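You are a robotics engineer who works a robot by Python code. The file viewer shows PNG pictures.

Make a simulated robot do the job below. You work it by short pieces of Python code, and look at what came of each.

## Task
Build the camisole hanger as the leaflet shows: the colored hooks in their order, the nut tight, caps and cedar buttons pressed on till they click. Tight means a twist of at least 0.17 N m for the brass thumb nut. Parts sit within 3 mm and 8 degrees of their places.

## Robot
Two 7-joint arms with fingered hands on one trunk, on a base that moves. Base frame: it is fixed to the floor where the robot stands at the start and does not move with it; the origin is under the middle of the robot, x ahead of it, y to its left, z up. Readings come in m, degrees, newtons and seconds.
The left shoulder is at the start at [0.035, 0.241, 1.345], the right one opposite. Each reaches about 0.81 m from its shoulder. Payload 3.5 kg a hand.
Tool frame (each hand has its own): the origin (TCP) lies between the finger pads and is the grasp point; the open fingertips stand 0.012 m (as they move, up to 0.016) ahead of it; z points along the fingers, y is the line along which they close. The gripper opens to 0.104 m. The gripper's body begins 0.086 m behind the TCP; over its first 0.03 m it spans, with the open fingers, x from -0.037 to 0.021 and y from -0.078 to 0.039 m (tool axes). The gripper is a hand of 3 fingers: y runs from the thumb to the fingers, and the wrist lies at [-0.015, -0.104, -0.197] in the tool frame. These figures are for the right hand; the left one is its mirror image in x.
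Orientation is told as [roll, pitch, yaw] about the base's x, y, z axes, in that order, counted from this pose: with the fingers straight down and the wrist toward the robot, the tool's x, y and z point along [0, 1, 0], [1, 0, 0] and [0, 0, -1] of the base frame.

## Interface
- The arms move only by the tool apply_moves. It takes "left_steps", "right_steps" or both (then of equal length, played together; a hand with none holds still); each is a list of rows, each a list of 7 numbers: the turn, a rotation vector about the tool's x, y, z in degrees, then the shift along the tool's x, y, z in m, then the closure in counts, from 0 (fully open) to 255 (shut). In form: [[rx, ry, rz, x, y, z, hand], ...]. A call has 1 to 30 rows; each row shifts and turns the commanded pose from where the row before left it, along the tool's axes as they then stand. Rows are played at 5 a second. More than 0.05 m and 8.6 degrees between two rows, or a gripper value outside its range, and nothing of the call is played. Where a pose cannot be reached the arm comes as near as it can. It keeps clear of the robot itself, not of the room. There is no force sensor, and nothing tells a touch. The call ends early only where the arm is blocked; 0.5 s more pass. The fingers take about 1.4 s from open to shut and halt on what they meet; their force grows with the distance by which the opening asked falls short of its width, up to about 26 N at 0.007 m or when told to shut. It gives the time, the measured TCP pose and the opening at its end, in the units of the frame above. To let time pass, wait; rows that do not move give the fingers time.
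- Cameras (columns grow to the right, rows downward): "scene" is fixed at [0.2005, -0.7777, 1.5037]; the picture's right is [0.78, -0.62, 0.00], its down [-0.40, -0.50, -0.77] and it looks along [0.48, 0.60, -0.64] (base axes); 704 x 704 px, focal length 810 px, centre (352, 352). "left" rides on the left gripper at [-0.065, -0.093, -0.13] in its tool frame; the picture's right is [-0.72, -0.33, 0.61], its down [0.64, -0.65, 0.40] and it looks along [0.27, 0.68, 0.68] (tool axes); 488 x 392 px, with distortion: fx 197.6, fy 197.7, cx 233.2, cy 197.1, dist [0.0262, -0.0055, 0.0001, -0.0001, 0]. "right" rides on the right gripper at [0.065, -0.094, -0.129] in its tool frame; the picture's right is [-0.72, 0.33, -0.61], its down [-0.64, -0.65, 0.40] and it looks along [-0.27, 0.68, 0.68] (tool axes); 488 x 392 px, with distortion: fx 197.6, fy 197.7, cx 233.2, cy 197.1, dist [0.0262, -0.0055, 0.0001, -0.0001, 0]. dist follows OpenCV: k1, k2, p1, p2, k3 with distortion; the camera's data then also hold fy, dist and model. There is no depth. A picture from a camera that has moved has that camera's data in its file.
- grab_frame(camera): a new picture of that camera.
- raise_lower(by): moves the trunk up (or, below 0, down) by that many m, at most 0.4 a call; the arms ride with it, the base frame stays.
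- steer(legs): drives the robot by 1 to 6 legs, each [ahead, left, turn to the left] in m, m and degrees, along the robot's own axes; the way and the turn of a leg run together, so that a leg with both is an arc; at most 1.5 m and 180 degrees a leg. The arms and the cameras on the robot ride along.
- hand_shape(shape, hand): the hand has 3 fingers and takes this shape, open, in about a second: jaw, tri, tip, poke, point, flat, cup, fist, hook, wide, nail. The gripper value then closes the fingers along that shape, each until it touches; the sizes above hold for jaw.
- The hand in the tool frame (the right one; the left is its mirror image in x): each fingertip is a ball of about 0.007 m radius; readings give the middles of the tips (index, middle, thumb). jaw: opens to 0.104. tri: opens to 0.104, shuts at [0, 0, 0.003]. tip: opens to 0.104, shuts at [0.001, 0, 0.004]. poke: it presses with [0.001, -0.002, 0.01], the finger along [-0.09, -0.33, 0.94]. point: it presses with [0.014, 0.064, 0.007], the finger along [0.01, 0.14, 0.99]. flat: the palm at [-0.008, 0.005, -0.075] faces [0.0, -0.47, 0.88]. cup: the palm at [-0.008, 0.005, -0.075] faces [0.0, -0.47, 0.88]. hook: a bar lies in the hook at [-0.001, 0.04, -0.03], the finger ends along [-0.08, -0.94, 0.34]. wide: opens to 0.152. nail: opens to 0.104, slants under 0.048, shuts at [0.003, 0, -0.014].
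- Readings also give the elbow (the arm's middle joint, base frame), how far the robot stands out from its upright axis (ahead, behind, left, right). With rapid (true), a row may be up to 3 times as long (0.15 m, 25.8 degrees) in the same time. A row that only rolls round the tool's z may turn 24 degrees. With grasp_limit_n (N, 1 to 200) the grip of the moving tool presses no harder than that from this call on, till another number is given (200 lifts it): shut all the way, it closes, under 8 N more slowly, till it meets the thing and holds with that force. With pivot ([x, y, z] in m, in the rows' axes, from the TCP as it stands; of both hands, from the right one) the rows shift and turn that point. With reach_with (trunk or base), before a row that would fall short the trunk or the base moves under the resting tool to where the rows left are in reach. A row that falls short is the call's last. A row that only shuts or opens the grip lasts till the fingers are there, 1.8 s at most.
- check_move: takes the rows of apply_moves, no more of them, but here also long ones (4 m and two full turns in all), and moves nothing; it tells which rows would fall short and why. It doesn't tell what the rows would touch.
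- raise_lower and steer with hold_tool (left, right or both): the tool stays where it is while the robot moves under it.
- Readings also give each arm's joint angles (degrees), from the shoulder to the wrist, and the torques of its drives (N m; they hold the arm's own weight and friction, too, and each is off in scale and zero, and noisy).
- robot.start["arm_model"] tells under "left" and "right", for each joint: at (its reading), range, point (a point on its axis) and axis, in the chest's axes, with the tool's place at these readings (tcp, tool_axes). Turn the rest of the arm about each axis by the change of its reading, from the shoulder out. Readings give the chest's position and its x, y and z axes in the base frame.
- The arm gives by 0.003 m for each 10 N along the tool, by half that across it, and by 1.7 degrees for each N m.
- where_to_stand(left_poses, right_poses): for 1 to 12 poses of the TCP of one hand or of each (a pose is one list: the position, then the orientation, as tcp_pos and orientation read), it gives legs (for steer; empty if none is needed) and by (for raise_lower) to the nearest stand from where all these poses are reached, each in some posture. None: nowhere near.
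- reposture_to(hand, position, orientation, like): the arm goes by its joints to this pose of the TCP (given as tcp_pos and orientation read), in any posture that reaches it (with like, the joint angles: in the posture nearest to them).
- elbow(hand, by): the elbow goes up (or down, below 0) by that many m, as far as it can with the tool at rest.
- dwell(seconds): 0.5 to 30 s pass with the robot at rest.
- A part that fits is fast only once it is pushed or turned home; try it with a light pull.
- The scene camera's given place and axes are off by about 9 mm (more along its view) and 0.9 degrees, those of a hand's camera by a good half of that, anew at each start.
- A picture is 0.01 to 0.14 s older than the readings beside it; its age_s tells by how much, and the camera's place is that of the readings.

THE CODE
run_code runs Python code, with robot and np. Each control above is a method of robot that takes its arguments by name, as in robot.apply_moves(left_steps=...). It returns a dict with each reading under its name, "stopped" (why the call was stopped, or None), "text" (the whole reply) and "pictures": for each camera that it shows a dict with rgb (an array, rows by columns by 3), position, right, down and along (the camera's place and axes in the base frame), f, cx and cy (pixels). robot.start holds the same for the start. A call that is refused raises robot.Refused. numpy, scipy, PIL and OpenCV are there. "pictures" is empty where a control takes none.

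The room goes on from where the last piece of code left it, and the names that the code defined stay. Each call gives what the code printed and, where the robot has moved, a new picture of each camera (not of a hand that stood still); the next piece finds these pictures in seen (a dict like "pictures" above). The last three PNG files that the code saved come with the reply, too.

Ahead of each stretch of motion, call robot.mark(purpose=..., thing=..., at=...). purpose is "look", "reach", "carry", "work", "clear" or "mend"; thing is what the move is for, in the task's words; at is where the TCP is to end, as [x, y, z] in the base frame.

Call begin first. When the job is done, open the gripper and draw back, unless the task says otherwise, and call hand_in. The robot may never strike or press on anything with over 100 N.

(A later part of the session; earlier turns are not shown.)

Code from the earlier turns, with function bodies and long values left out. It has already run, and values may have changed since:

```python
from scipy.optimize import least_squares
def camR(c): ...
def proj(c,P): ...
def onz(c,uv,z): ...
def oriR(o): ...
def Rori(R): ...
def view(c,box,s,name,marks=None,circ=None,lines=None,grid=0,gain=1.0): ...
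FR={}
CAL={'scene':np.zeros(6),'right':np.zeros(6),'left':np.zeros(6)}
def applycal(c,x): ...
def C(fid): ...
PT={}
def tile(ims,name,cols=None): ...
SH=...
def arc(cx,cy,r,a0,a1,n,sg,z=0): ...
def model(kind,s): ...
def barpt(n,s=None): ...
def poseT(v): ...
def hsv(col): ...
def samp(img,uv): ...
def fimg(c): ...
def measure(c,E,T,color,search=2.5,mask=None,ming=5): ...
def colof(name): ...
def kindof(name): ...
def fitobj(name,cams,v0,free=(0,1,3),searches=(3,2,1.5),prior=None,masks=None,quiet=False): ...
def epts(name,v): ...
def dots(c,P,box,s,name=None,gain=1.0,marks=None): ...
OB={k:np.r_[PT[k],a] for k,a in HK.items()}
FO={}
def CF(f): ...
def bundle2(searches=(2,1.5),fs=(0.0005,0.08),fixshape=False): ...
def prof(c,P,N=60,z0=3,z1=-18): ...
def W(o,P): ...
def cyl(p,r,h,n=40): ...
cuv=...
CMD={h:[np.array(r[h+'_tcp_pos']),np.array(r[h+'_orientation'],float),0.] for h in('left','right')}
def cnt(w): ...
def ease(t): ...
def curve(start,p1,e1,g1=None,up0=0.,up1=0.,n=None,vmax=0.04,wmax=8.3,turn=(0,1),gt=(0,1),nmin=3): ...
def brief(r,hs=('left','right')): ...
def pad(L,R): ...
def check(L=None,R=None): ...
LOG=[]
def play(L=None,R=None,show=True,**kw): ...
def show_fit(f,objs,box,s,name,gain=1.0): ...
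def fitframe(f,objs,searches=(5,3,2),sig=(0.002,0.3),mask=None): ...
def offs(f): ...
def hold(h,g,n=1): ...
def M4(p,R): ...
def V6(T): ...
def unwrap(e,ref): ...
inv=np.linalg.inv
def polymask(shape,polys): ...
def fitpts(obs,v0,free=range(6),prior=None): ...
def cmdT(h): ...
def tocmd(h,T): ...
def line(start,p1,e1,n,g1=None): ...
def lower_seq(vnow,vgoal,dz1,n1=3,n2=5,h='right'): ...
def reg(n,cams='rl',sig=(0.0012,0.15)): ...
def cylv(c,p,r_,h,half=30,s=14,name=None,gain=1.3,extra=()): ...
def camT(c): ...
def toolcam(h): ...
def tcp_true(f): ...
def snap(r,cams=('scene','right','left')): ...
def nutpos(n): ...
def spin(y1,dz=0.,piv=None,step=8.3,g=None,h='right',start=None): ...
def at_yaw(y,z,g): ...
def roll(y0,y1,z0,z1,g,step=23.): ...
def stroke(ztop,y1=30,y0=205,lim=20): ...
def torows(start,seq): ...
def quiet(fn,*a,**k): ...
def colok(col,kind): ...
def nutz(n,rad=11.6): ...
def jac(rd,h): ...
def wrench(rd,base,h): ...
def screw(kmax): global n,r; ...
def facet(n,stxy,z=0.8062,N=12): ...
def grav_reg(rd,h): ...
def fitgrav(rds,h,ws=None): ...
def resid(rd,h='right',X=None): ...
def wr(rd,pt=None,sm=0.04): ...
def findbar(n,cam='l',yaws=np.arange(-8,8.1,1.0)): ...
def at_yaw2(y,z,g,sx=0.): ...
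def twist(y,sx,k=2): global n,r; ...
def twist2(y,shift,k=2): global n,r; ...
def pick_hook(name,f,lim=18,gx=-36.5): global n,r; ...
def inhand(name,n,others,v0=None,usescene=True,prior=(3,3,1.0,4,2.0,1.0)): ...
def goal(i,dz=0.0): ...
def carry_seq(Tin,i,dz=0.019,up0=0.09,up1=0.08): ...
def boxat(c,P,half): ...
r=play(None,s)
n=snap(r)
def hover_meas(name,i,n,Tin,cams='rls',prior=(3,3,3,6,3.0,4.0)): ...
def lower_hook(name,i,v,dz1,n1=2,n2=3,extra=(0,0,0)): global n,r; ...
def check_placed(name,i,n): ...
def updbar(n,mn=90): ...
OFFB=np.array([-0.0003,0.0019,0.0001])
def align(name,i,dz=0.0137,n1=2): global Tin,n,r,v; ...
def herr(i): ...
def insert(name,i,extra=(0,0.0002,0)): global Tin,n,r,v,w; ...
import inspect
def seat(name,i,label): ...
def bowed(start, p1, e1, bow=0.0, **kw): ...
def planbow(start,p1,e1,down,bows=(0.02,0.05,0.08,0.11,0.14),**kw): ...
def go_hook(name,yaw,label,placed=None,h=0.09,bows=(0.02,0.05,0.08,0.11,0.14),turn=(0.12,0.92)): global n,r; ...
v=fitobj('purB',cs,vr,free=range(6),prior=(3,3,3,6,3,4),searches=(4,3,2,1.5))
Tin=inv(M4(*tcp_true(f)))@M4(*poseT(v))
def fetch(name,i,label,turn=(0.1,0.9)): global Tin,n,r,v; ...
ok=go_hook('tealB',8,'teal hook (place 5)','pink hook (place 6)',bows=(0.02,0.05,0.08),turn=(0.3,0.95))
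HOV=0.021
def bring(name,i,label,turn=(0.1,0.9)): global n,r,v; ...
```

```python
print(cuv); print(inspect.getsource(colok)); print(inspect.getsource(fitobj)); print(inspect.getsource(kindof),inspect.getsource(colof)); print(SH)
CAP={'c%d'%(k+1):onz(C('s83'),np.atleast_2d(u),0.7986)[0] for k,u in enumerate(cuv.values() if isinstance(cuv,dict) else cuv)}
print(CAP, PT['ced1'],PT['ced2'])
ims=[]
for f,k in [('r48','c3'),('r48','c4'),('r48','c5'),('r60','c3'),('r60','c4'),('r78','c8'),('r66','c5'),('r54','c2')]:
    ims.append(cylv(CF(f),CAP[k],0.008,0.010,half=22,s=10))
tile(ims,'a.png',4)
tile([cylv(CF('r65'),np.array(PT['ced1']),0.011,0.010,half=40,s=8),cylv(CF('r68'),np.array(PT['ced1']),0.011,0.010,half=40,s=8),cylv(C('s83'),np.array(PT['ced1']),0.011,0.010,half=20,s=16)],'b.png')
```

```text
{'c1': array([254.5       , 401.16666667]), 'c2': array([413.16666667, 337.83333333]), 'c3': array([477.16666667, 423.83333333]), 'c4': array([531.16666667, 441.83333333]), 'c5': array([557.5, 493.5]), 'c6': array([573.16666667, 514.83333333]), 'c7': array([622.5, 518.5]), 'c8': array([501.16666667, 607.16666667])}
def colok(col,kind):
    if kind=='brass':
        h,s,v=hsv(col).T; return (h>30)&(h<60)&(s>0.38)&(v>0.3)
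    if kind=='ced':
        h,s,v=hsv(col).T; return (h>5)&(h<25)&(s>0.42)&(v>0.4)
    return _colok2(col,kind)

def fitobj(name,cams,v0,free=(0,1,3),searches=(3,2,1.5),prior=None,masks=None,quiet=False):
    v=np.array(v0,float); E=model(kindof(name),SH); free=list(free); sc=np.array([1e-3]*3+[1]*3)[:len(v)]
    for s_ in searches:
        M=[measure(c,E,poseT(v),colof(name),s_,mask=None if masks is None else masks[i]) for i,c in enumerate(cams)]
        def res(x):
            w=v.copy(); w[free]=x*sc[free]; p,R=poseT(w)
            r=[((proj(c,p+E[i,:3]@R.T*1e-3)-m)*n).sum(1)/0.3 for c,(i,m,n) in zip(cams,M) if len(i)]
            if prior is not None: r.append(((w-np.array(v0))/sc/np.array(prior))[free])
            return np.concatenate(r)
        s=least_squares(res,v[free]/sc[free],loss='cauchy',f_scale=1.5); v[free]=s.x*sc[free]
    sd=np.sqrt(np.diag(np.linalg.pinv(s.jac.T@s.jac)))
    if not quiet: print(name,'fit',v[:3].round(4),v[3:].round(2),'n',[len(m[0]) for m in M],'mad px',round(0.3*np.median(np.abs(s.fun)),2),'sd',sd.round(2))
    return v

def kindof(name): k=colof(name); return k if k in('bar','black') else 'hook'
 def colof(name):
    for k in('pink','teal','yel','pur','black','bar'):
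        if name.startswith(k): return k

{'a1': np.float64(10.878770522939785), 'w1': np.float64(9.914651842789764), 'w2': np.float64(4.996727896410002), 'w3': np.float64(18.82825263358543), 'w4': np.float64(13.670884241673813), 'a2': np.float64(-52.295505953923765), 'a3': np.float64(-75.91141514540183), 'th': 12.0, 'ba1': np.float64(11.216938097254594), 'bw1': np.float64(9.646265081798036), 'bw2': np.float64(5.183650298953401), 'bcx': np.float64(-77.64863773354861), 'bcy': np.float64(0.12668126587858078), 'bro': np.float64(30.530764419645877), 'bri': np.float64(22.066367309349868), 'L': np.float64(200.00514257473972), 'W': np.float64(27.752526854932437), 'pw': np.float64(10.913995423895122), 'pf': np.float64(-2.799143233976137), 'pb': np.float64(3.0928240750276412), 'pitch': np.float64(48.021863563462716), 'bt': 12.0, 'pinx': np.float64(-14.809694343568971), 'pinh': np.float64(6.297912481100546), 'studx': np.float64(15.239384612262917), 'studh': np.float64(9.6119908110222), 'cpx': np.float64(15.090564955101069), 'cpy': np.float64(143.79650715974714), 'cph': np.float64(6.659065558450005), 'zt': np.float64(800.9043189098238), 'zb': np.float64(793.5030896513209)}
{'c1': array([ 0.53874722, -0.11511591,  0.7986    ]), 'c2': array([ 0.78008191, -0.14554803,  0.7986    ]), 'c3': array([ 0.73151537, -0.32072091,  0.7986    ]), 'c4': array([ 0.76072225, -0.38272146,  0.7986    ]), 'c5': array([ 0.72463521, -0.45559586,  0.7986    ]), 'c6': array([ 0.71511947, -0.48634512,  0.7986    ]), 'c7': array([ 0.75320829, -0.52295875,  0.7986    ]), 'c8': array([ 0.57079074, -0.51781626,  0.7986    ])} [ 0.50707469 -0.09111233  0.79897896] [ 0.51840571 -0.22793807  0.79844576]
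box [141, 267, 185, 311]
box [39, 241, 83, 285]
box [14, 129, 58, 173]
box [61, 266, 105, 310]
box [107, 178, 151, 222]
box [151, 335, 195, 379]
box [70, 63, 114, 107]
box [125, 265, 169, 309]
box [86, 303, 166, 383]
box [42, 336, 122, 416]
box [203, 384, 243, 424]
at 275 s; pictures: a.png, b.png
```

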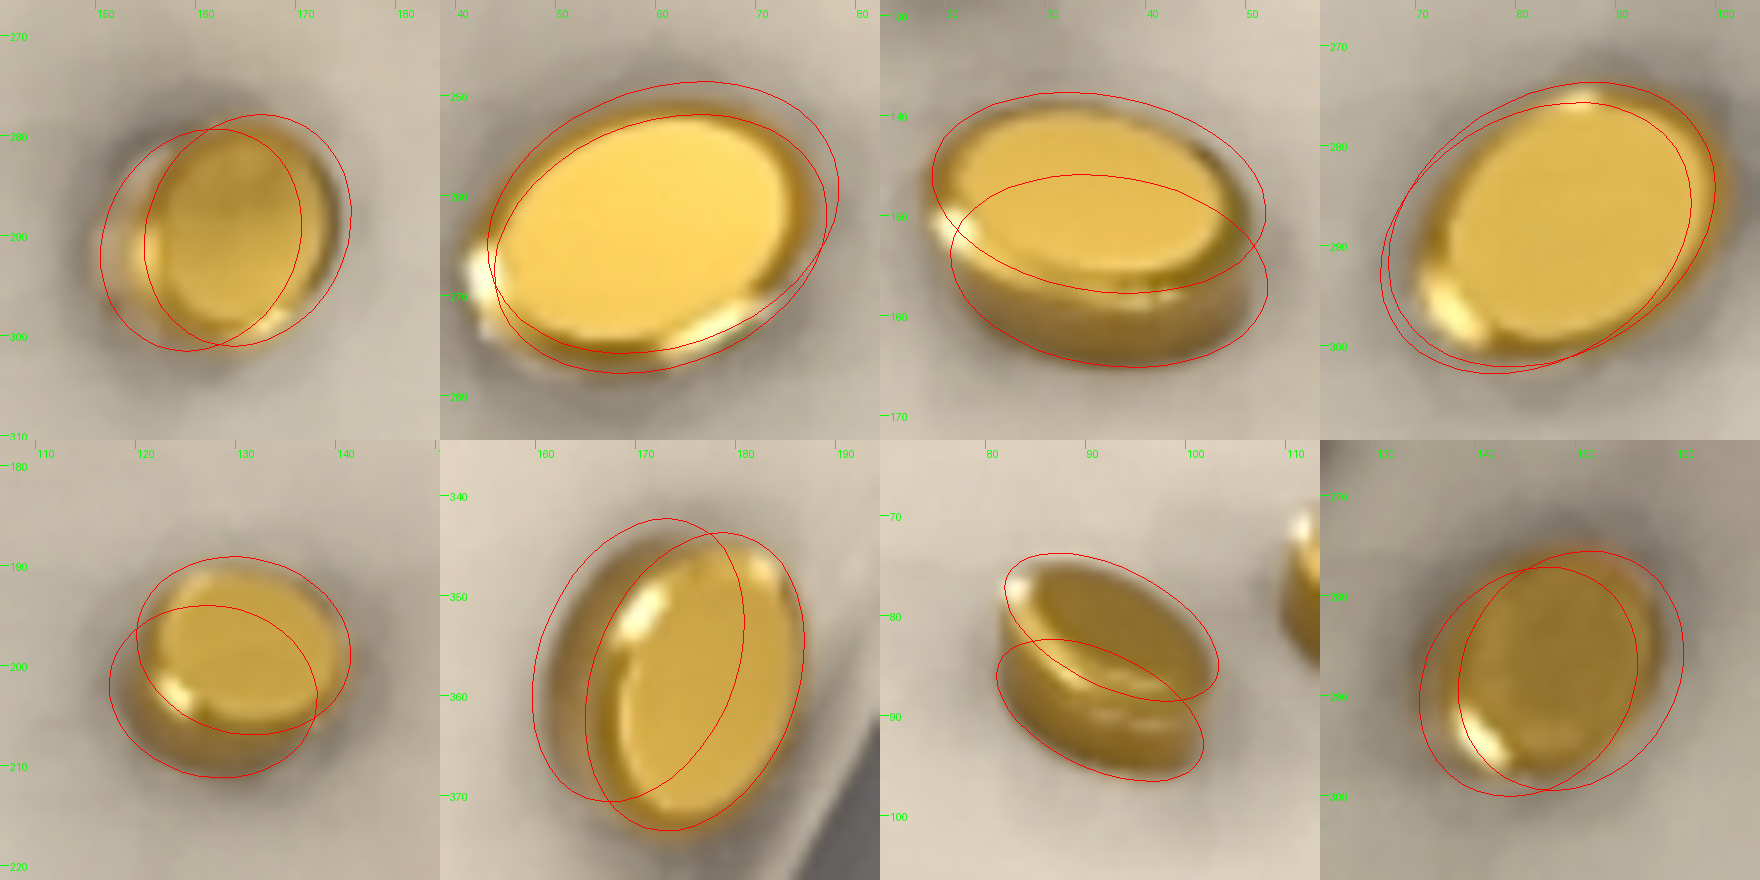

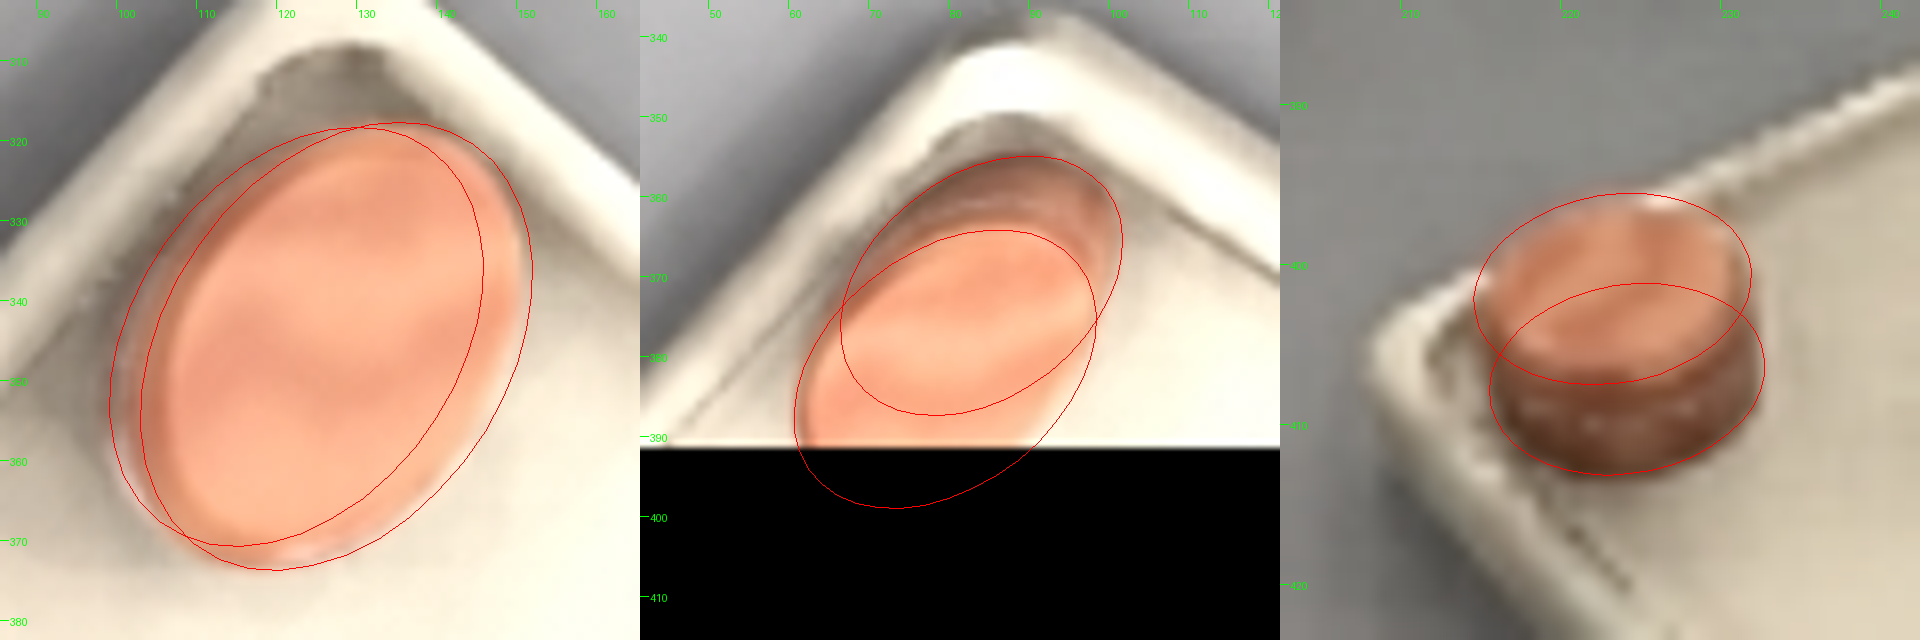

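```python
k=0
for t,cm,rd in LOG:
    if rd.get('right_shape')=='tri':
        print(round(t,1),np.round(cm['right'][0],4),np.round(cm['right'][1],1),round(float(cm['right'][2])),'|',rd['right_tcp_pos'],rd['right_grip_width'],rd['right_fingertips'],wr(rd)[0][:3]); k+=1
        if k>9: break
print([(f,round(FR[f]['rd']['clock'],1)) for f in FR if f[0]=='r' and 'rd' in FR[f]][:40])
print(PT.keys())
```

```text
26.3 [ 0.7143 -0.1226  0.828 ] [  0.   0. 120.] 157 | [0.7126, -0.1205, 0.8285] 0.0383 [[0.0072, 0.0255, 0.0041], [-0.0088, 0.0258, 0.0033], [0.0002, -0.0264, 0.0033]] [-0.17  0.21  0.4 ]
29.0 [ 0.7167 -0.1248  0.8002] [  0.   0. 120.] 255 | [0.7158, -0.1235, 0.8006] 0.0176 [[0.0085, 0.0143, 0.004], [-0.009, 0.0155, 0.004], [-0.0005, -0.016, 0.0024]] [-0.16  0.42  0.82]
32.7 [0.5914 0.1699 0.822 ] [  0.   0. 200.] 255 | [0.5931, 0.1707, 0.8204] 0.0169 [[0.009, 0.0141, 0.0039], [-0.0087, 0.0155, 0.0038], [-0.0005, -0.016, 0.0024]] [ 0.09 -0.14 -0.64]
34.2 [0.5897 0.1677 0.8095] [  0.   0. 200.] 255 | [0.5899, 0.1682, 0.8096] 0.0173 [[0.0091, 0.0142, 0.0031], [-0.0087, 0.0155, 0.0038], [-0.0005, -0.016, 0.0024]] [0.57 0.28 1.52]
34.9 [0.5899 0.1678 0.8065] [  0.   0. 200.] 255 | [0.59, 0.1683, 0.8091] 0.0173 [[0.0091, 0.0142, 0.0031], [-0.0087, 0.0155, 0.0038], [0.0009, -0.0168, 0.004]] [-0.1  -0.03  4.73]
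39.3 [0.5881 0.1684 0.8065] [ 0.  0. 35.] 255 | [0.5879, 0.1704, 0.8099] 0.0166 [[0.0087, 0.0133, 0.0039], [-0.0087, 0.0155, 0.0038], [-0.0002, -0.0157, 0.0028]] [0.74 1.46 4.9 ]
46.0 [0.5892 0.1682 0.8092] [ 0.  0. 30.] 255 | [0.5898, 0.1682, 0.8084] 0.0165 [[0.0079, 0.0155, 0.0049], [-0.0094, 0.0139, 0.0031], [-0.0002, -0.0163, 0.0022]] [ 0.07  0.54 -0.45]
52.6 [0.5892 0.1682 0.8086] [ 0.  0. 30.] 255 | [0.5898, 0.168, 0.8082] 0.0164 [[0.0096, 0.0125, 0.004], [-0.0081, 0.0153, 0.0029], [0.0002, -0.0169, 0.0022]] [-0.23 -0.01  0.06]
59.3 [0.5892 0.1682 0.8081] [ 0.  0. 30.] 255 | [0.5891, 0.1707, 0.8085] 0.0164 [[0.0093, 0.014, 0.0043], [-0.0092, 0.0142, 0.0042], [0.0002, -0.0169, 0.0022]] [-0.88  0.42  0.38]
65.9 [0.5892 0.1682 0.8077] [ 0.  0. 30.] 255 | [0.5904, 0.1688, 0.8079] 0.0163 [[0.0099, 0.0142, 0.0036], [-0.0081, 0.0137, 0.0027], [0.0, -0.0164, 0.0031]] [-0.34  0.39  0.18]
[('r2', 4.0), ('r3', 10.1), ('r4', 11.8), ('r5', 13.3), ('r6', 18.1), ('r7', 19.9), ('r8', 26.3), ('r9', 29.0), ('r10', 32.7), ('r11', 34.2), ('r12', 34.9), ('r13', 39.3), ('r14', 46.0), ('r15', 52.6), ('r16', 59.3), ('r17', 65.9), ('r18', 72.7), ('r19', 79.4), ('r20', 85.7), ('r21', 92.2), ('r22', 96.8), ('r23', 97.9), ('r24', 98.9), ('r25', 103.1), ('r26', 107.1), ('r27', 108.0), ('r28', 109.0), ('r29', 110.6), ('r30', 111.9), ('r31', 114.9), ('r32', 115.8), ('r33', 116.5), ('r34', 122.4), ('r35', 126.0), ('r36', 128.7), ('r37', 129.5), ('r38', 134.6), ('r39', 136.1), ('r40', 137.5), ('r41', 138.9)]
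dict_keys(['barc2', 'black', 'cap1', 'ced1', 'ced2', 'lf_bl', 'lf_br', 'lf_tl', 'nut', 'pin4', 'pin5', 'pin6', 'pin7', 'pin8', 'pinkA', 'pinkB', 'purA', 'purB', 'tealA', 'tealB', 'yelA', 'yelB', 'barc', 'barc3', 'barc4', 'cp1', 'cp2', 'pin1', 'pin2', 'pin3', 'stud'])
at 275 s; pictures: none, as the robot has not moved
```

```python
print(tcp_true('r9')[0],tcp_true('r10')[0],PT['nut'])
p9=tcp_true('r9')[0]; p10=tcp_true('r10')[0]
ims=[view(CF('r9'),(180,190,270,280),7,None,grid=10,gain=1.3),view(C('s9'),boxat(C('s9'),p9,(25,25)),12.6,None,grid=10,gain=1.3),view(C('s10'),boxat(C('s10'),p10,(25,25)),12.6,None,grid=10,gain=1.3)]
ims+=[view(CF('l10'),boxat(CF('l10'),p10,(35,35)),9,None,grid=10,gain=1.3),view(CF('r8'),(180,190,270,280),7,None,grid=10,gain=1.3),view(CF('l11'),boxat(CF('l11'),tcp_true('r11')[0],(35,35)),9,None,grid=10,gain=1.3)]
tile(ims,'a.png',3)
```

```text
[ 0.71560634 -0.12377925  0.80132784] [0.59224937 0.17172066 0.82253719] [ 0.71513872 -0.12203318  0.80037564]
at 275 s; pictures: a.png
```

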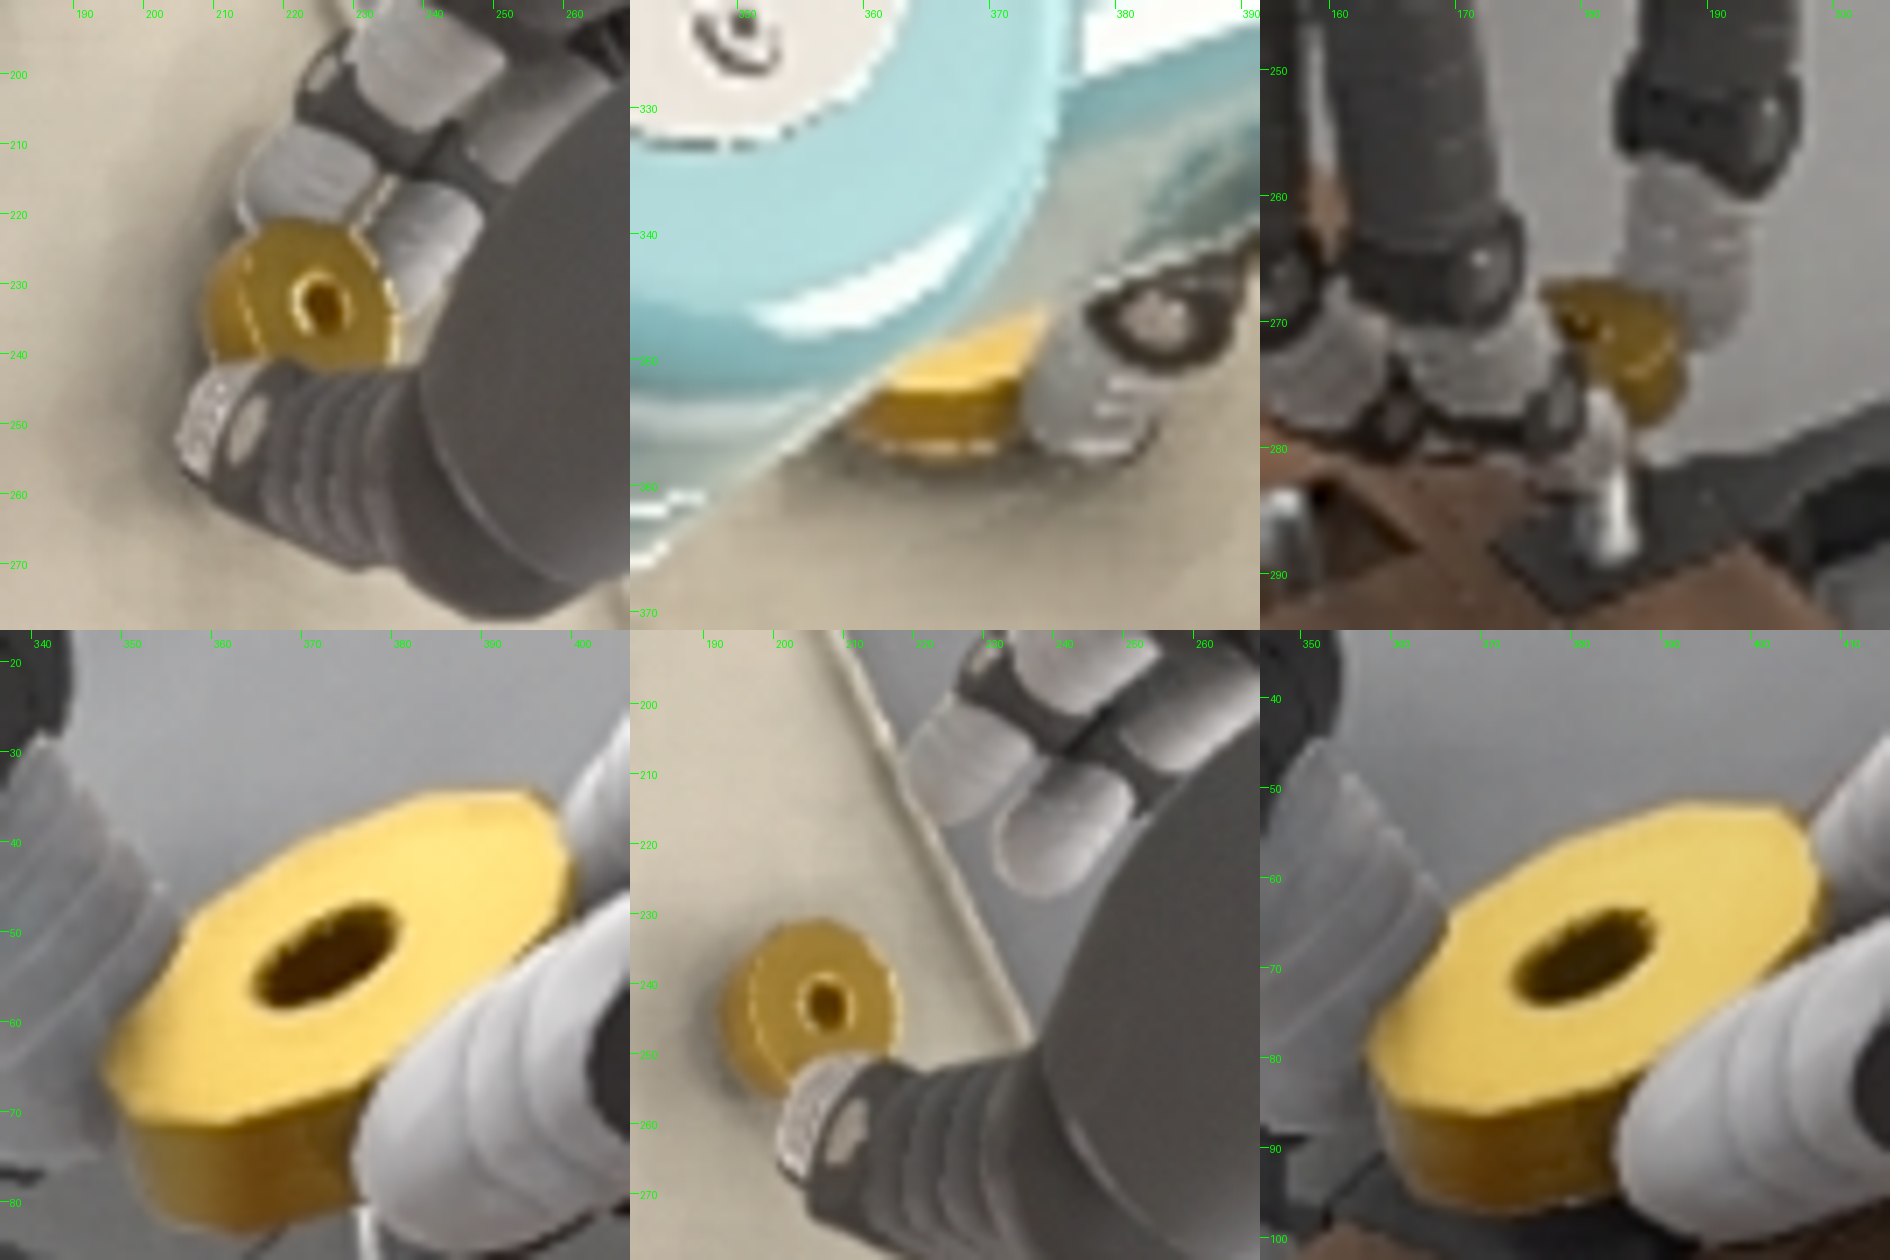

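```python
DIM={'brass':[8.0,10.0,1.5],'ced':[11.0,10.0,1.5]}
def cappts(d):   # origin: middle of the top face; mm
    R,H,rf=d; a=np.radians(np.arange(0,360,3.)); pr=[(R,-H)]+[(R-rf+rf*np.cos(t),-rf+rf*np.sin(t)) for t in np.radians([0,22,45,68,90])]
    return np.concatenate([np.c_[q*np.cos(a),q*np.sin(a),0*a+z] for q,z in pr])
def silh(c,v,d,N=48,idx=None):
    p,R=poseT(v); M=cappts(d); cam=(c['position']-p)@R*1e3; ctr=np.array([0,0,-d[1]/2]); w=ctr-cam; w/=np.linalg.norm(w)
    e1=np.cross(w,[0,0,1.]); e1/=np.linalg.norm(e1); e2=np.cross(w,e1); X=M-cam; Q=np.c_[X@e1,X@e2]/(X@w)[:,None]
    ph=(np.arange(N)+.5)*2*np.pi/N; D=np.c_[np.cos(ph),np.sin(ph)]; j=(Q@D.T).argmax(0)
    dd=D[:,:1]*e1+D[:,1:]*e2; tt=-D[:,1:]*e1+D[:,:1]*e2
    E=np.c_[M[j],tt,-dd]
    dh=np.hypot(*cam[:2]); L=[]
    if dh>d[0]*1.5:
        a0=np.arctan2(cam[1],cam[0]); da=np.arccos(d[0]/dh)
        for sg in(-1,1):
            u=np.array([np.cos(a0+sg*da),np.sin(a0+sg*da),0])
            for z in np.linspace(-d[1]+1,-d[2]-0.5,5): L.append(np.r_[u*d[0]+[0,0,z],0,0,1,-u])
    return np.r_[E,np.array(L).reshape(-1,9)]
def capmeas(c,v,kind,s_,d=None,mask=None):
    d=DIM[kind] if d is None else d; E=silh(c,v,d); i,m,nn=measure(c,E,poseT(v),kind,s_,mask=mask)
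    if len(i):
        col=samp(fimg(c),m-nn*1.8); k=~colok(np.clip(col,0,255),kind)|(hsv(np.clip(col,0,255))[:,1]<hsv(np.clip(samp(fimg(c),m+nn*1.8),0,255))[:,1]-0.2); i,m,nn=i[k],m[k],nn[k]
    return E,i,m,nn
def fitcap(cams,v0,kind='brass',free=(0,1),prior=None,searches=(3,2,1.5),show=True):
    v=np.r_[v0,0,0,0][:6].astype(float); v00=v.copy(); free=list(free); sc=np.array([1e-3]*3+[1]*3)
    for s_ in searches:
        M=[capmeas(c,v,kind,s_) for c in cams]
        def res(x):
            w=v.copy(); w[free]=x*sc[free]; p,R=poseT(w)
            r=[((proj(c,p+E[i,:3]@R.T*1e-3)-m)*nn).sum(1)/0.35 for c,(E,i,m,nn) in zip(cams,M) if len(i)]
            r.append(((w-v00)/sc/np.array(prior if prior is not None else [20]*6))[free])
            return np.concatenate(r)
        s=least_squares(res,v[free]/sc[free],loss='cauchy',f_scale=1.5); v[free]=s.x*sc[free]
    sd=np.sqrt(np.diag(np.linalg.pinv(s.jac.T@s.jac)))
    if show: print(kind,'fit',v[:3].round(4),v[4:].round(1),'n',[len(m[1]) for m in M],'mad',round(0.35*np.median(np.abs(s.fun)),2),'sd',sd.round(2))
    return v
def capview(c,v,kind='brass',half=22,s=10,marks=None,gain=1.3):
    p,R=poseT(np.r_[v,0,0,0][:6]); E=silh(c,np.r_[v,0,0,0][:6],DIM[kind])
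    return dots(c,p+E[:,:3]@R.T*1e-3,boxat(c,p-[0,0,0.005],(half,half)),s,gain=gain,marks=marks)
frs=['r48','r49','r54','r55','r60','r61','r66','r72','r78','r79']
def camsfor(p,kind='brass',fr=frs):
    o=[]
    for f in fr:
        c=CF(f); X=(p-c['position'])@camR(c).T
        if X[2]<0.05 or np.linalg.norm(X)>0.33: continue
        if len(capmeas(c,np.r_[p,0,0,0],kind,3)[1])>=25: o.append(f)
    return o
CF_={k:camsfor(p) for k,p in CAP.items()}; print(CF_)
for k in CAP: CAP[k]=fitcap([CF(f) for f in CF_[k]]+[C('s83'),C('s80')],CAP[k],free=(0,1,2),prior=[20,20,2,1,1,1])[:3]
tile([capview(CF(f),CAP[k]) for f,k in [('r48','c3'),('r48','c4'),('r48','c5'),('r60','c3'),('r60','c4'),('r78','c8'),('r66','c5'),('r54','c2')]],'a.png',4)
```

```text
{'c1': [], 'c2': ['r54', 'r55'], 'c3': ['r48', 'r49', 'r54', 'r55', 'r60', 'r61', 'r78', 'r79'], 'c4': ['r48', 'r49', 'r54', 'r55', 'r60', 'r61', 'r78', 'r79'], 'c5': ['r48', 'r49', 'r60', 'r61', 'r66', 'r78', 'r79'], 'c6': ['r48', 'r49', 'r60', 'r61', 'r66', 'r78'], 'c7': ['r60', 'r61', 'r66'], 'c8': ['r48', 'r49', 'r66', 'r78', 'r79']}
brass fit [ 0.5485 -0.0961  0.7782] [0. 0.] n [58, 58] mad 0.08 sd [1.97 3.76 4.03]
brass fit [ 0.7809 -0.1456  0.7979] [0. 0.] n [57, 54, 58, 58] mad 0.27 sd [0.05 0.05 0.1 ]
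brass fit [ 0.7318 -0.3209  0.7982] [0. 0.] n [55, 56, 58, 58, 23, 54, 58, 58, 58, 58] mad 0.25 sd [0.03 0.03 0.05]
brass fit [ 0.7618 -0.383   0.7983] [0. 0.] n [53, 48, 58, 58, 43, 57, 58, 57, 58, 58] mad 0.29 sd [0.03 0.04 0.06]
brass fit [ 0.7252 -0.456   0.7982] [0. 0.] n [57, 57, 57, 56, 56, 58, 58, 56, 57] mad 0.21 sd [0.03 0.03 0.05]
brass fit [ 0.7158 -0.4869  0.798 ] [0. 0.] n [37, 31, 58, 56, 52, 26, 57, 57] mad 0.24 sd [0.03 0.05 0.07]
brass fit [ 0.7538 -0.5233  0.7983] [0. 0.] n [55, 56, 54, 57, 57] mad 0.24 sd [0.06 0.05 0.07]
brass fit [ 0.5709 -0.5187  0.7982] [0. 0.] n [58, 58, 58, 55, 54, 58, 58] mad 0.28 sd [0.03 0.04 0.06]
at 275 s; pictures: a.png
```

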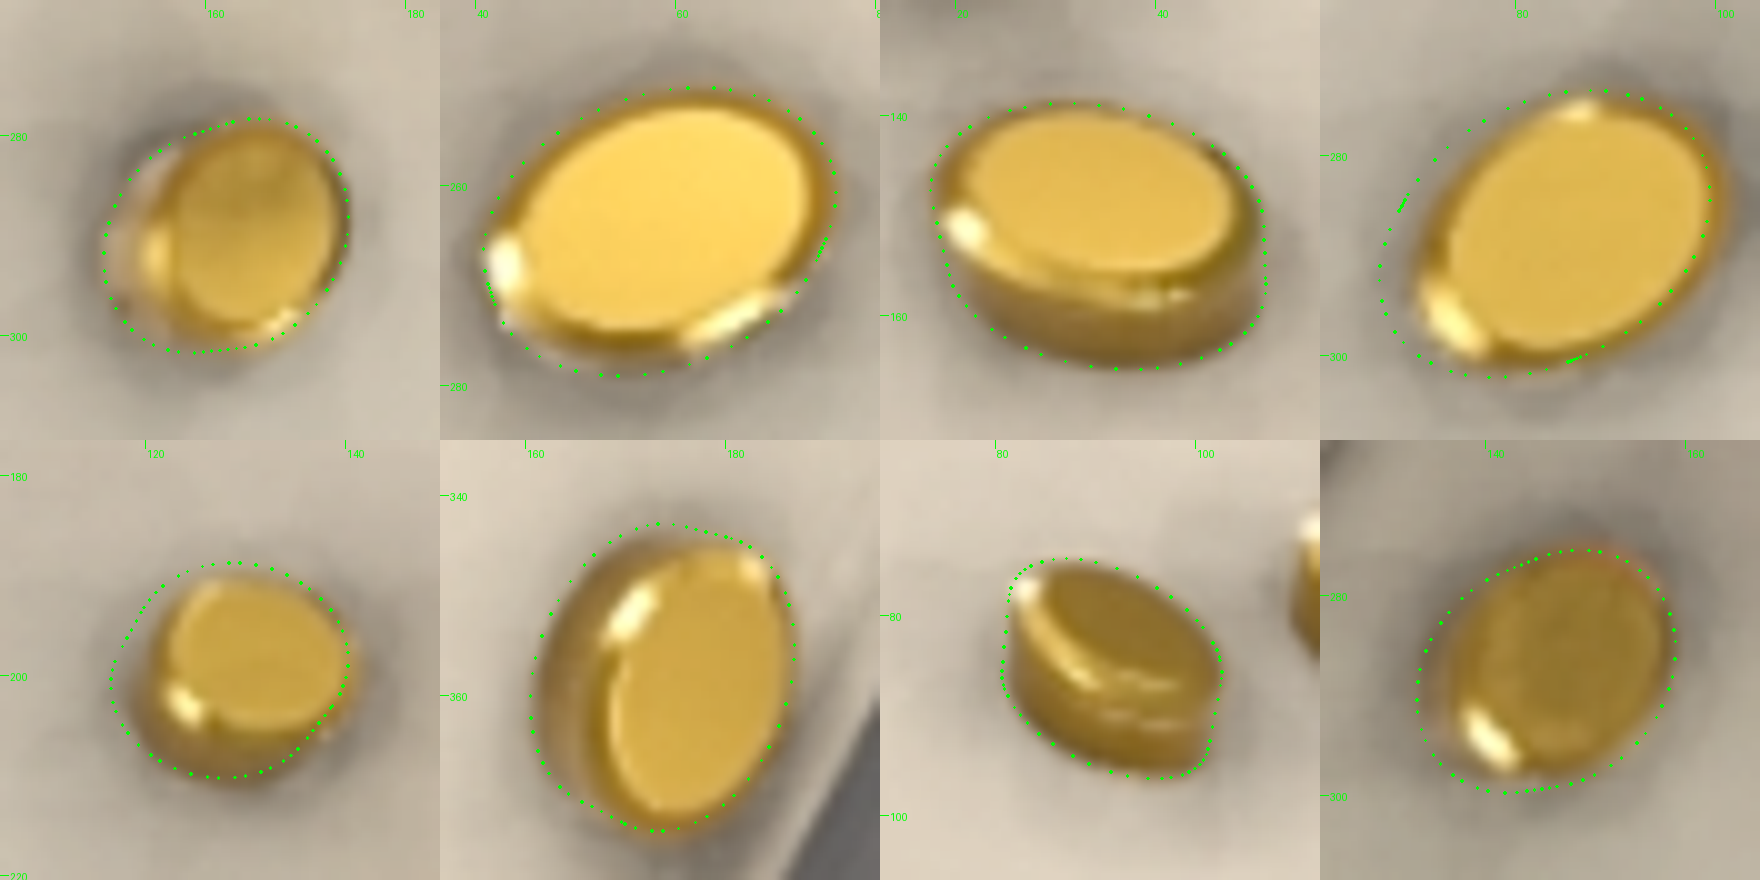

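```python
ZC=0.7982
CAP['c1']=fitcap([C('s83'),C('s77'),C('s0')],[0.5387,-0.1151,ZC])[:3]
for k in CAP: CAP[k][2]=ZC
CED={}
CED['d1']=fitcap([CF('r62'),CF('r63'),CF('r65'),C('s83')],PT['ced1'],'ced',free=(0,1,2),prior=[20,20,1,1,1,1])[:3]
CED['d2']=fitcap([CF('r54'),CF('r55'),C('s83'),C('s77')],np.r_[PT['ced2'][:2],ZC],'ced')[:3]
LEFTC=['c%d'%i for i in range(1,9)]+['d1','d2']
def cpos_(k): return CAP[k] if k[0]=='c' else CED[k]
def ckind(k): return 'brass' if k[0]=='c' else 'ced'
def regcaps(f,keys,objs=(),sig=(0.001,0.1),searches=(4,3,2)):
    x=np.zeros(6); cs=np.r_[[1e-3]*3,[np.pi/180]*3]
    for s_ in searches:
        c=applycal(FR[f],CAL[FR[f]['name']]+x); Ps=[np.zeros((0,3))];ms=[np.zeros((0,2))];ns=[np.zeros((0,2))]; used=[]
        for k in keys:
            p=cpos_(k)
            if ((p-c['position'])@camR(c).T)[2]<0.04: continue
            E,i,m,nn=capmeas(c,np.r_[p,0,0,0],ckind(k),s_)
            if len(i)>=15: Ps.append(p+E[i,:3]*1e-3); ms.append(m); ns.append(nn); used.append(k)
        for o in objs:
            E=model(kindof(o),SH); i,m,nn=measure(c,E,poseT(OB[o]),colof(o),s_); Ps.append(epts(o,OB[o])[i]); ms.append(m); ns.append(nn)
        Ps,ms,ns=map(np.concatenate,(Ps,ms,ns))
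        def res(y):
            r=((proj(applycal(FR[f],CAL[FR[f]['name']]+y*cs),Ps)-ms)*ns).sum(1)/0.8; k=max(1.0,s_-1.5); r=np.sign(r)*k*np.sqrt(np.log1p((r/k)**2))
            return np.r_[r,y/np.r_[[sig[0]*1e3]*3,[sig[1]]*3]]
        s=least_squares(res,x/cs); x=s.x*cs
    FO[f]=x; print(f,'reg on',used,'world mm',(x[:3]@camR(FR[f])*1e3).round(2),'n',len(Ps),'offs',(offs(f)[0]*1e3).round(1),offs(f)[1].round(2))
OFFT=np.array([-0.0013,0.0009,-0.0003])
def grasp_xy(k,yaw): return cpos_(k)[:2]-(oriR([0,0,yaw])@[0,0.0012,0])[:2]
p=np.r_[grasp_xy('c1',90),0.85]-OFFT
s=curve([CMD['right'][0],CMD['right'][1],cnt(0.022)],p,90,up0=0.08,up1=0.012,nmin=8,vmax=0.045)
ck=check(None,s+line(s[-1],s[-1][0]-[0,0,0.049],s[-1][1],1))
if 'every row' in ck['text']:
    robot.mark(purpose='clear',thing='teal hook (place 5)',at=(CMD['right'][0]+[0,0,0.02]).round(4).tolist())
    r=play(None,hold('right',cnt(0.022)),show=False)
    robot.mark(purpose='reach',thing='brass cap',at=np.r_[p[:2],0.818].round(4).tolist())
    r=play(None,s,show=False)
    r=robot.hand_shape(shape='tri',hand='right'); CMD['right'][2]=0
    s=curve(CMD['right'],np.r_[p[:2],0.818],90,g1=cnt(0.025),n=6)
    r=play(None,s); n=snap(r); print(n); updbar(n); check_placed('tealB',5,n)
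    regcaps('r%d'%n,LEFTC)
    tile([capview(CF('r%d'%n),CAP['c1'],half=45,s=8),capview(C('s%d'%n),CAP['c1'],half=36,s=10)],'a.png')
```

```text
brass fit [ 0.5388 -0.1147  0.7982] [0. 0.] n [58, 58, 58] mad 0.19 sd [0.07 0.1 ]
ced fit [ 0.5071 -0.0913  0.7987] [0. 0.] n [41, 53, 56, 33] mad 0.3 sd [0.07 0.03 0.19]
ced fit [ 0.5192 -0.2277  0.7982] [0. 0.] n [58, 0, 45, 45] mad 0.16 sd [0.08 0.08]
check 13 rows: every row is in reach
right fingertips at the last pose, as now bent (base frame): [[0.536, -0.107, 0.797], [0.548, -0.119, 0.86], [0.537, -0.125, 0.798]]
t 281.8 stopped None chest [0.2011, 0.0693, 1.2181]
right [0.5391, -0.1158, 0.8171] [0.1, -0.2, 89.8] w 0.0306 err mm [-1.   1.  -0.9] [ 0.2  0.1 -0.2] 
  q [79.5, 95.9, -122.8, 126.6, 94.6, -19.1, -52.5] elbow [0.4628, -0.4056, 1.2026] 
  tips [[0.0093, 0.0208, 0.0038], [-0.0088, 0.022, 0.0041], [0.0003, -0.0239, 0.0032]] 
  tq [2.45, 2.96, 3.77, 2.5, 0.12, 0.31, 0.17]
84
bar [0.5724 0.1713 0.7935 0.4184] moved [-0.07  0.15] 0.0 158
tealB fit [0.5585 0.1474 0.7935] [ 0.26  0.42 -0.32] n [25, 60] mad px 0.1 sd [0.12 0.19 0.12 0.36 0.42 0.24]
placed 5 err mm [0.65 0.19 0.49] [-0.16  0.42 -0.32]
r84 reg on ['c1', 'c2', 'd1', 'd2'] world mm [-0.4   1.05 -0.33] n 151 offs [-1.4  2.2 -0.7] [-0.03 -0.31 -0.19]
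at 282 s; pictures: scene, right, a.png
```

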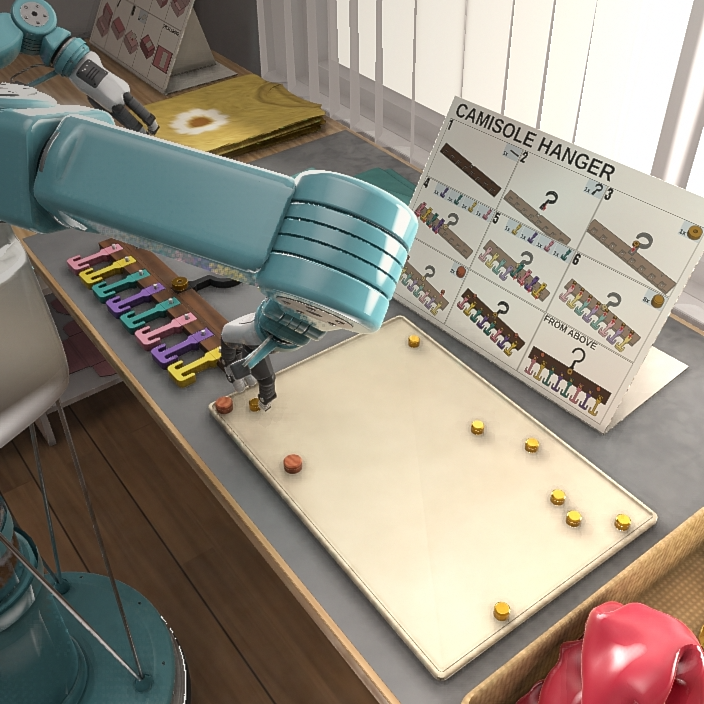

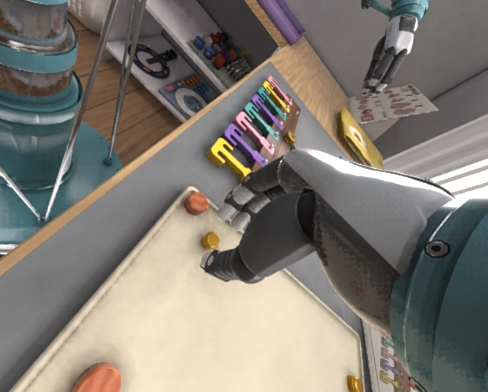

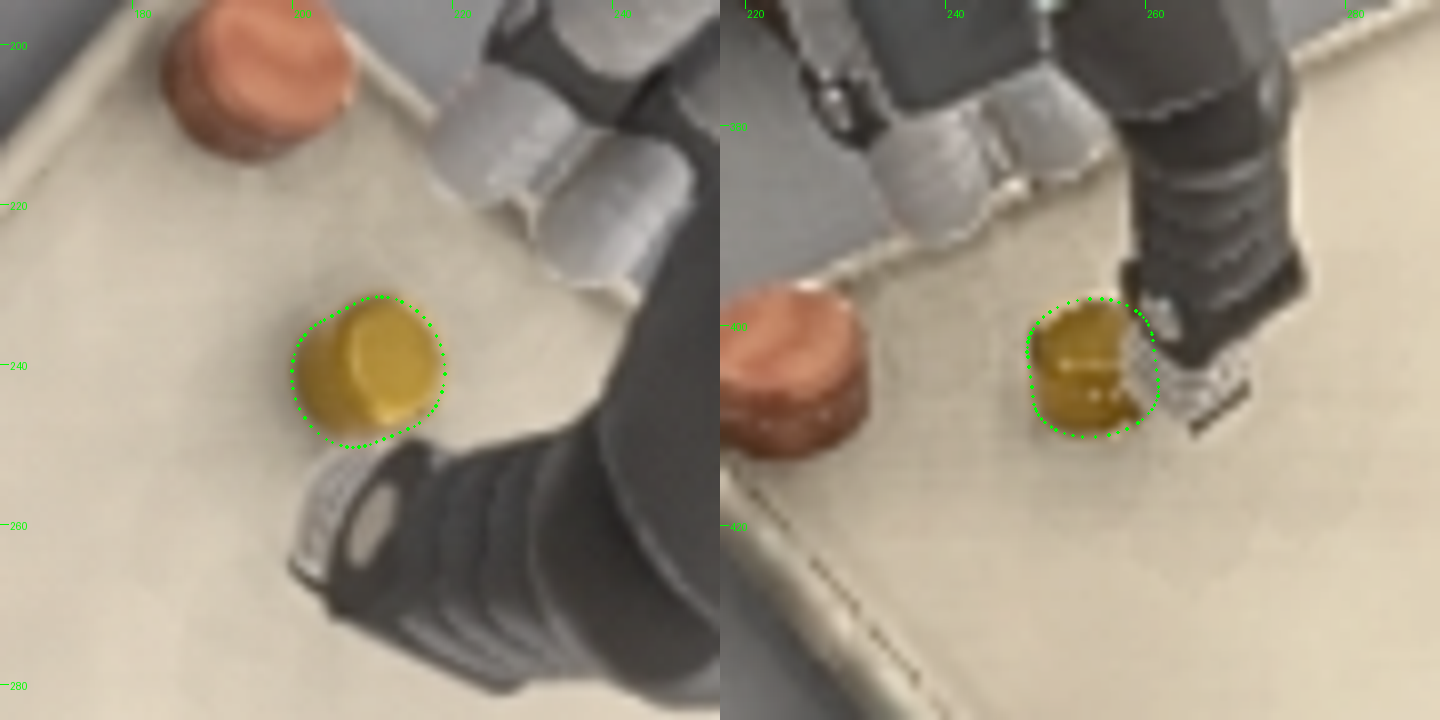

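```python
CZ=0.8002
def pick_cap(k,lim=15,cz=None,wopen=None):
    global r,n
    o=offs('r%d'%n); yaw=CMD['right'][1][2]
    tgt=np.r_[grasp_xy(k,yaw),CZ if cz is None else cz]-(0.7*o[0]+0.3*OFFT)
    robot.mark(purpose='reach',thing='brass cap' if k[0]=='c' else 'cedar button',at=tgt.round(4).tolist())
    s=curve(CMD['right'],tgt,CMD['right'][1],up1=0.008,nmin=3); s+=[[s[-1][0],s[-1][1],255]]
    r=play(None,s,grasp_limit_n=lim); n=snap(r); print(n,'wrench',wr(r)[0]); LEFTC.remove(k)
def cap_inhand(k):
    f='r%d'%n; regcaps(f,LEFTC)
    v=fitcap([CF(f)],cpos_(k),ckind(k),free=(0,1,2),prior=[3,3,0.4,1,1,1],searches=(4,3,2,1.5))
    q=(inv(M4(*tcp_true(f)))@np.r_[v[:3],1])[:3]; print('cap top in tool mm',(q*1e3).round(2))
    tile([capview(CF(f),v,ckind(k),half=36,s=10),capview(C('s%d'%n),v,ckind(k),half=30,s=12)],'a.png')
    return q
pick_cap('c1'); QC=cap_inhand('c1')
```

```text
t 284.3 stopped None chest [0.2012, 0.0693, 1.2181]
right [0.5387, -0.1173, 0.8009] [0.1, -0.1, 89.8] w 0.0082 err mm [-1.5  0.4  0.1] [ 0.1  0.1 -0.2] 
  q [77.9, 93.1, -124.5, 123.9, 96.5, -15.5, -55.1] elbow [0.4717, -0.4023, 1.1976] 
  tips [[0.0083, 0.0107, 0.0045], [-0.0087, 0.0109, 0.0041], [-0.0005, -0.0113, 0.0029]] 
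  tq [2.92, 2.64, 3.75, 2.48, 0.16, 0.33, 0.12]
85 wrench [ 0.42  0.39  0.96  0.   -0.    0.02]
r85 reg on ['c2', 'd1', 'd2'] world mm [-1.06  1.15 -0.48] n 86 offs [-2.2  1.9 -0.3] [ 0.02 -0.25 -0.22]
brass fit [ 0.5387 -0.1154  0.7982] [0. 0.] n [29] mad 0.24 sd [0.22 0.33 0.4 ]
cap top in tool mm [-0.75  0.46  2.32]
at 284 s; pictures: scene, right, a.png
```

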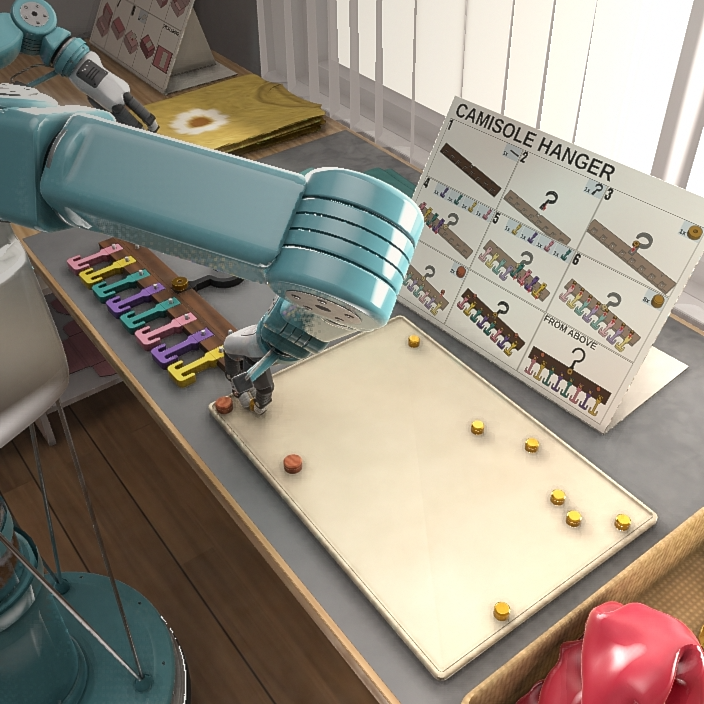

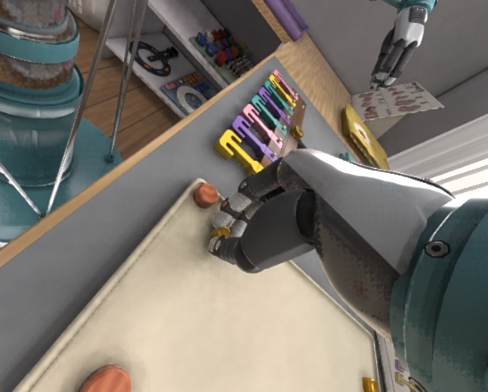

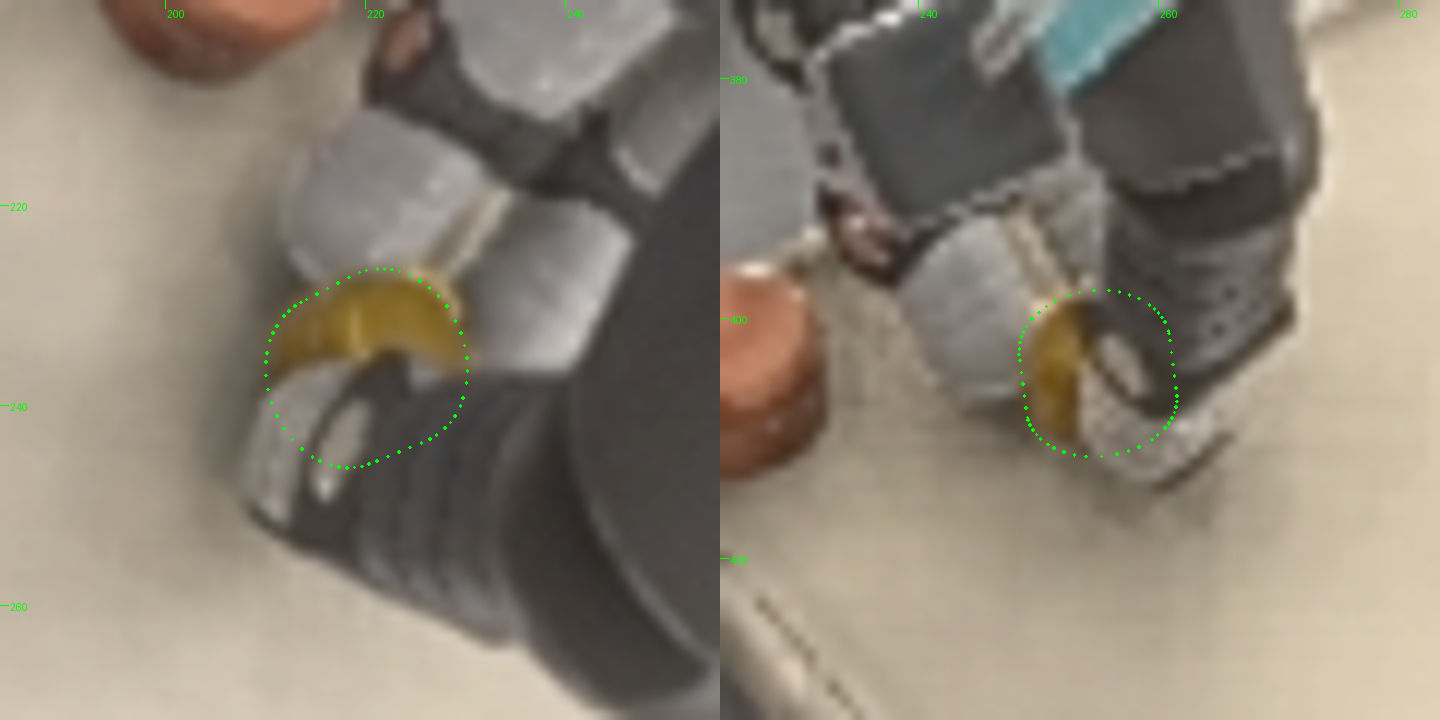

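```python
robot.mark(purpose='carry',thing='brass cap (pin 2)',at=np.r_[W('bar',barpt('pin2'))[0][:2],0.815].round(4).tolist())
s=line(CMD['right'],CMD['right'][0]+[0,0,0.016],CMD['right'][1],2)
r=play(None,s); n=snap(r); print(n)
f='r%d'%n; regcaps(f,LEFTC)
v0=(M4(*tcp_true(f))@np.r_[QC,1])[:3]
v=fitcap([CF(f),C('s%d'%n)],v0,free=(0,1,2),prior=[3,3,3,1,1,1]); print('in tool',((inv(M4(*tcp_true(f)))@np.r_[v[:3],1])[:3]*1e3).round(2))
tile([capview(CF(f),v0,half=36,s=10),capview(C('s%d'%n),v0,half=30,s=12)],'a.png')
```

```text
t 285.1 stopped None chest [0.2011, 0.0694, 1.2181]
right [0.5398, -0.1165, 0.816] [0.1, -0.1, 89.8] w 0.0079 err mm [-0.4  1.2 -0.8] [ 0.1  0.1 -0.2] 
  q [78.6, 95.7, -122.2, 126.3, 95.0, -18.7, -53.0] elbow [0.4656, -0.4025, 1.2028] 
  tips [[0.0083, 0.0107, 0.0045], [-0.0099, 0.0116, 0.0038], [0.0, -0.0109, 0.003]] 
  tq [3.26, 2.96, 3.91, 2.5, 0.11, 0.33, 0.18]
86
r86 reg on ['c2', 'd1', 'd2'] world mm [-0.85  0.67 -0.6 ] n 96 offs [-1.8  2.2 -1. ] [ 0.01 -0.19 -0.26]
brass fit [ 0.5382 -0.1173  0.8167] [0. 0.] n [30, 17] mad 0.26 sd [0.61 1.08 1.45]
in tool [ 0.13 -1.69 -0.96]
at 285 s; pictures: scene, right, a.png
```

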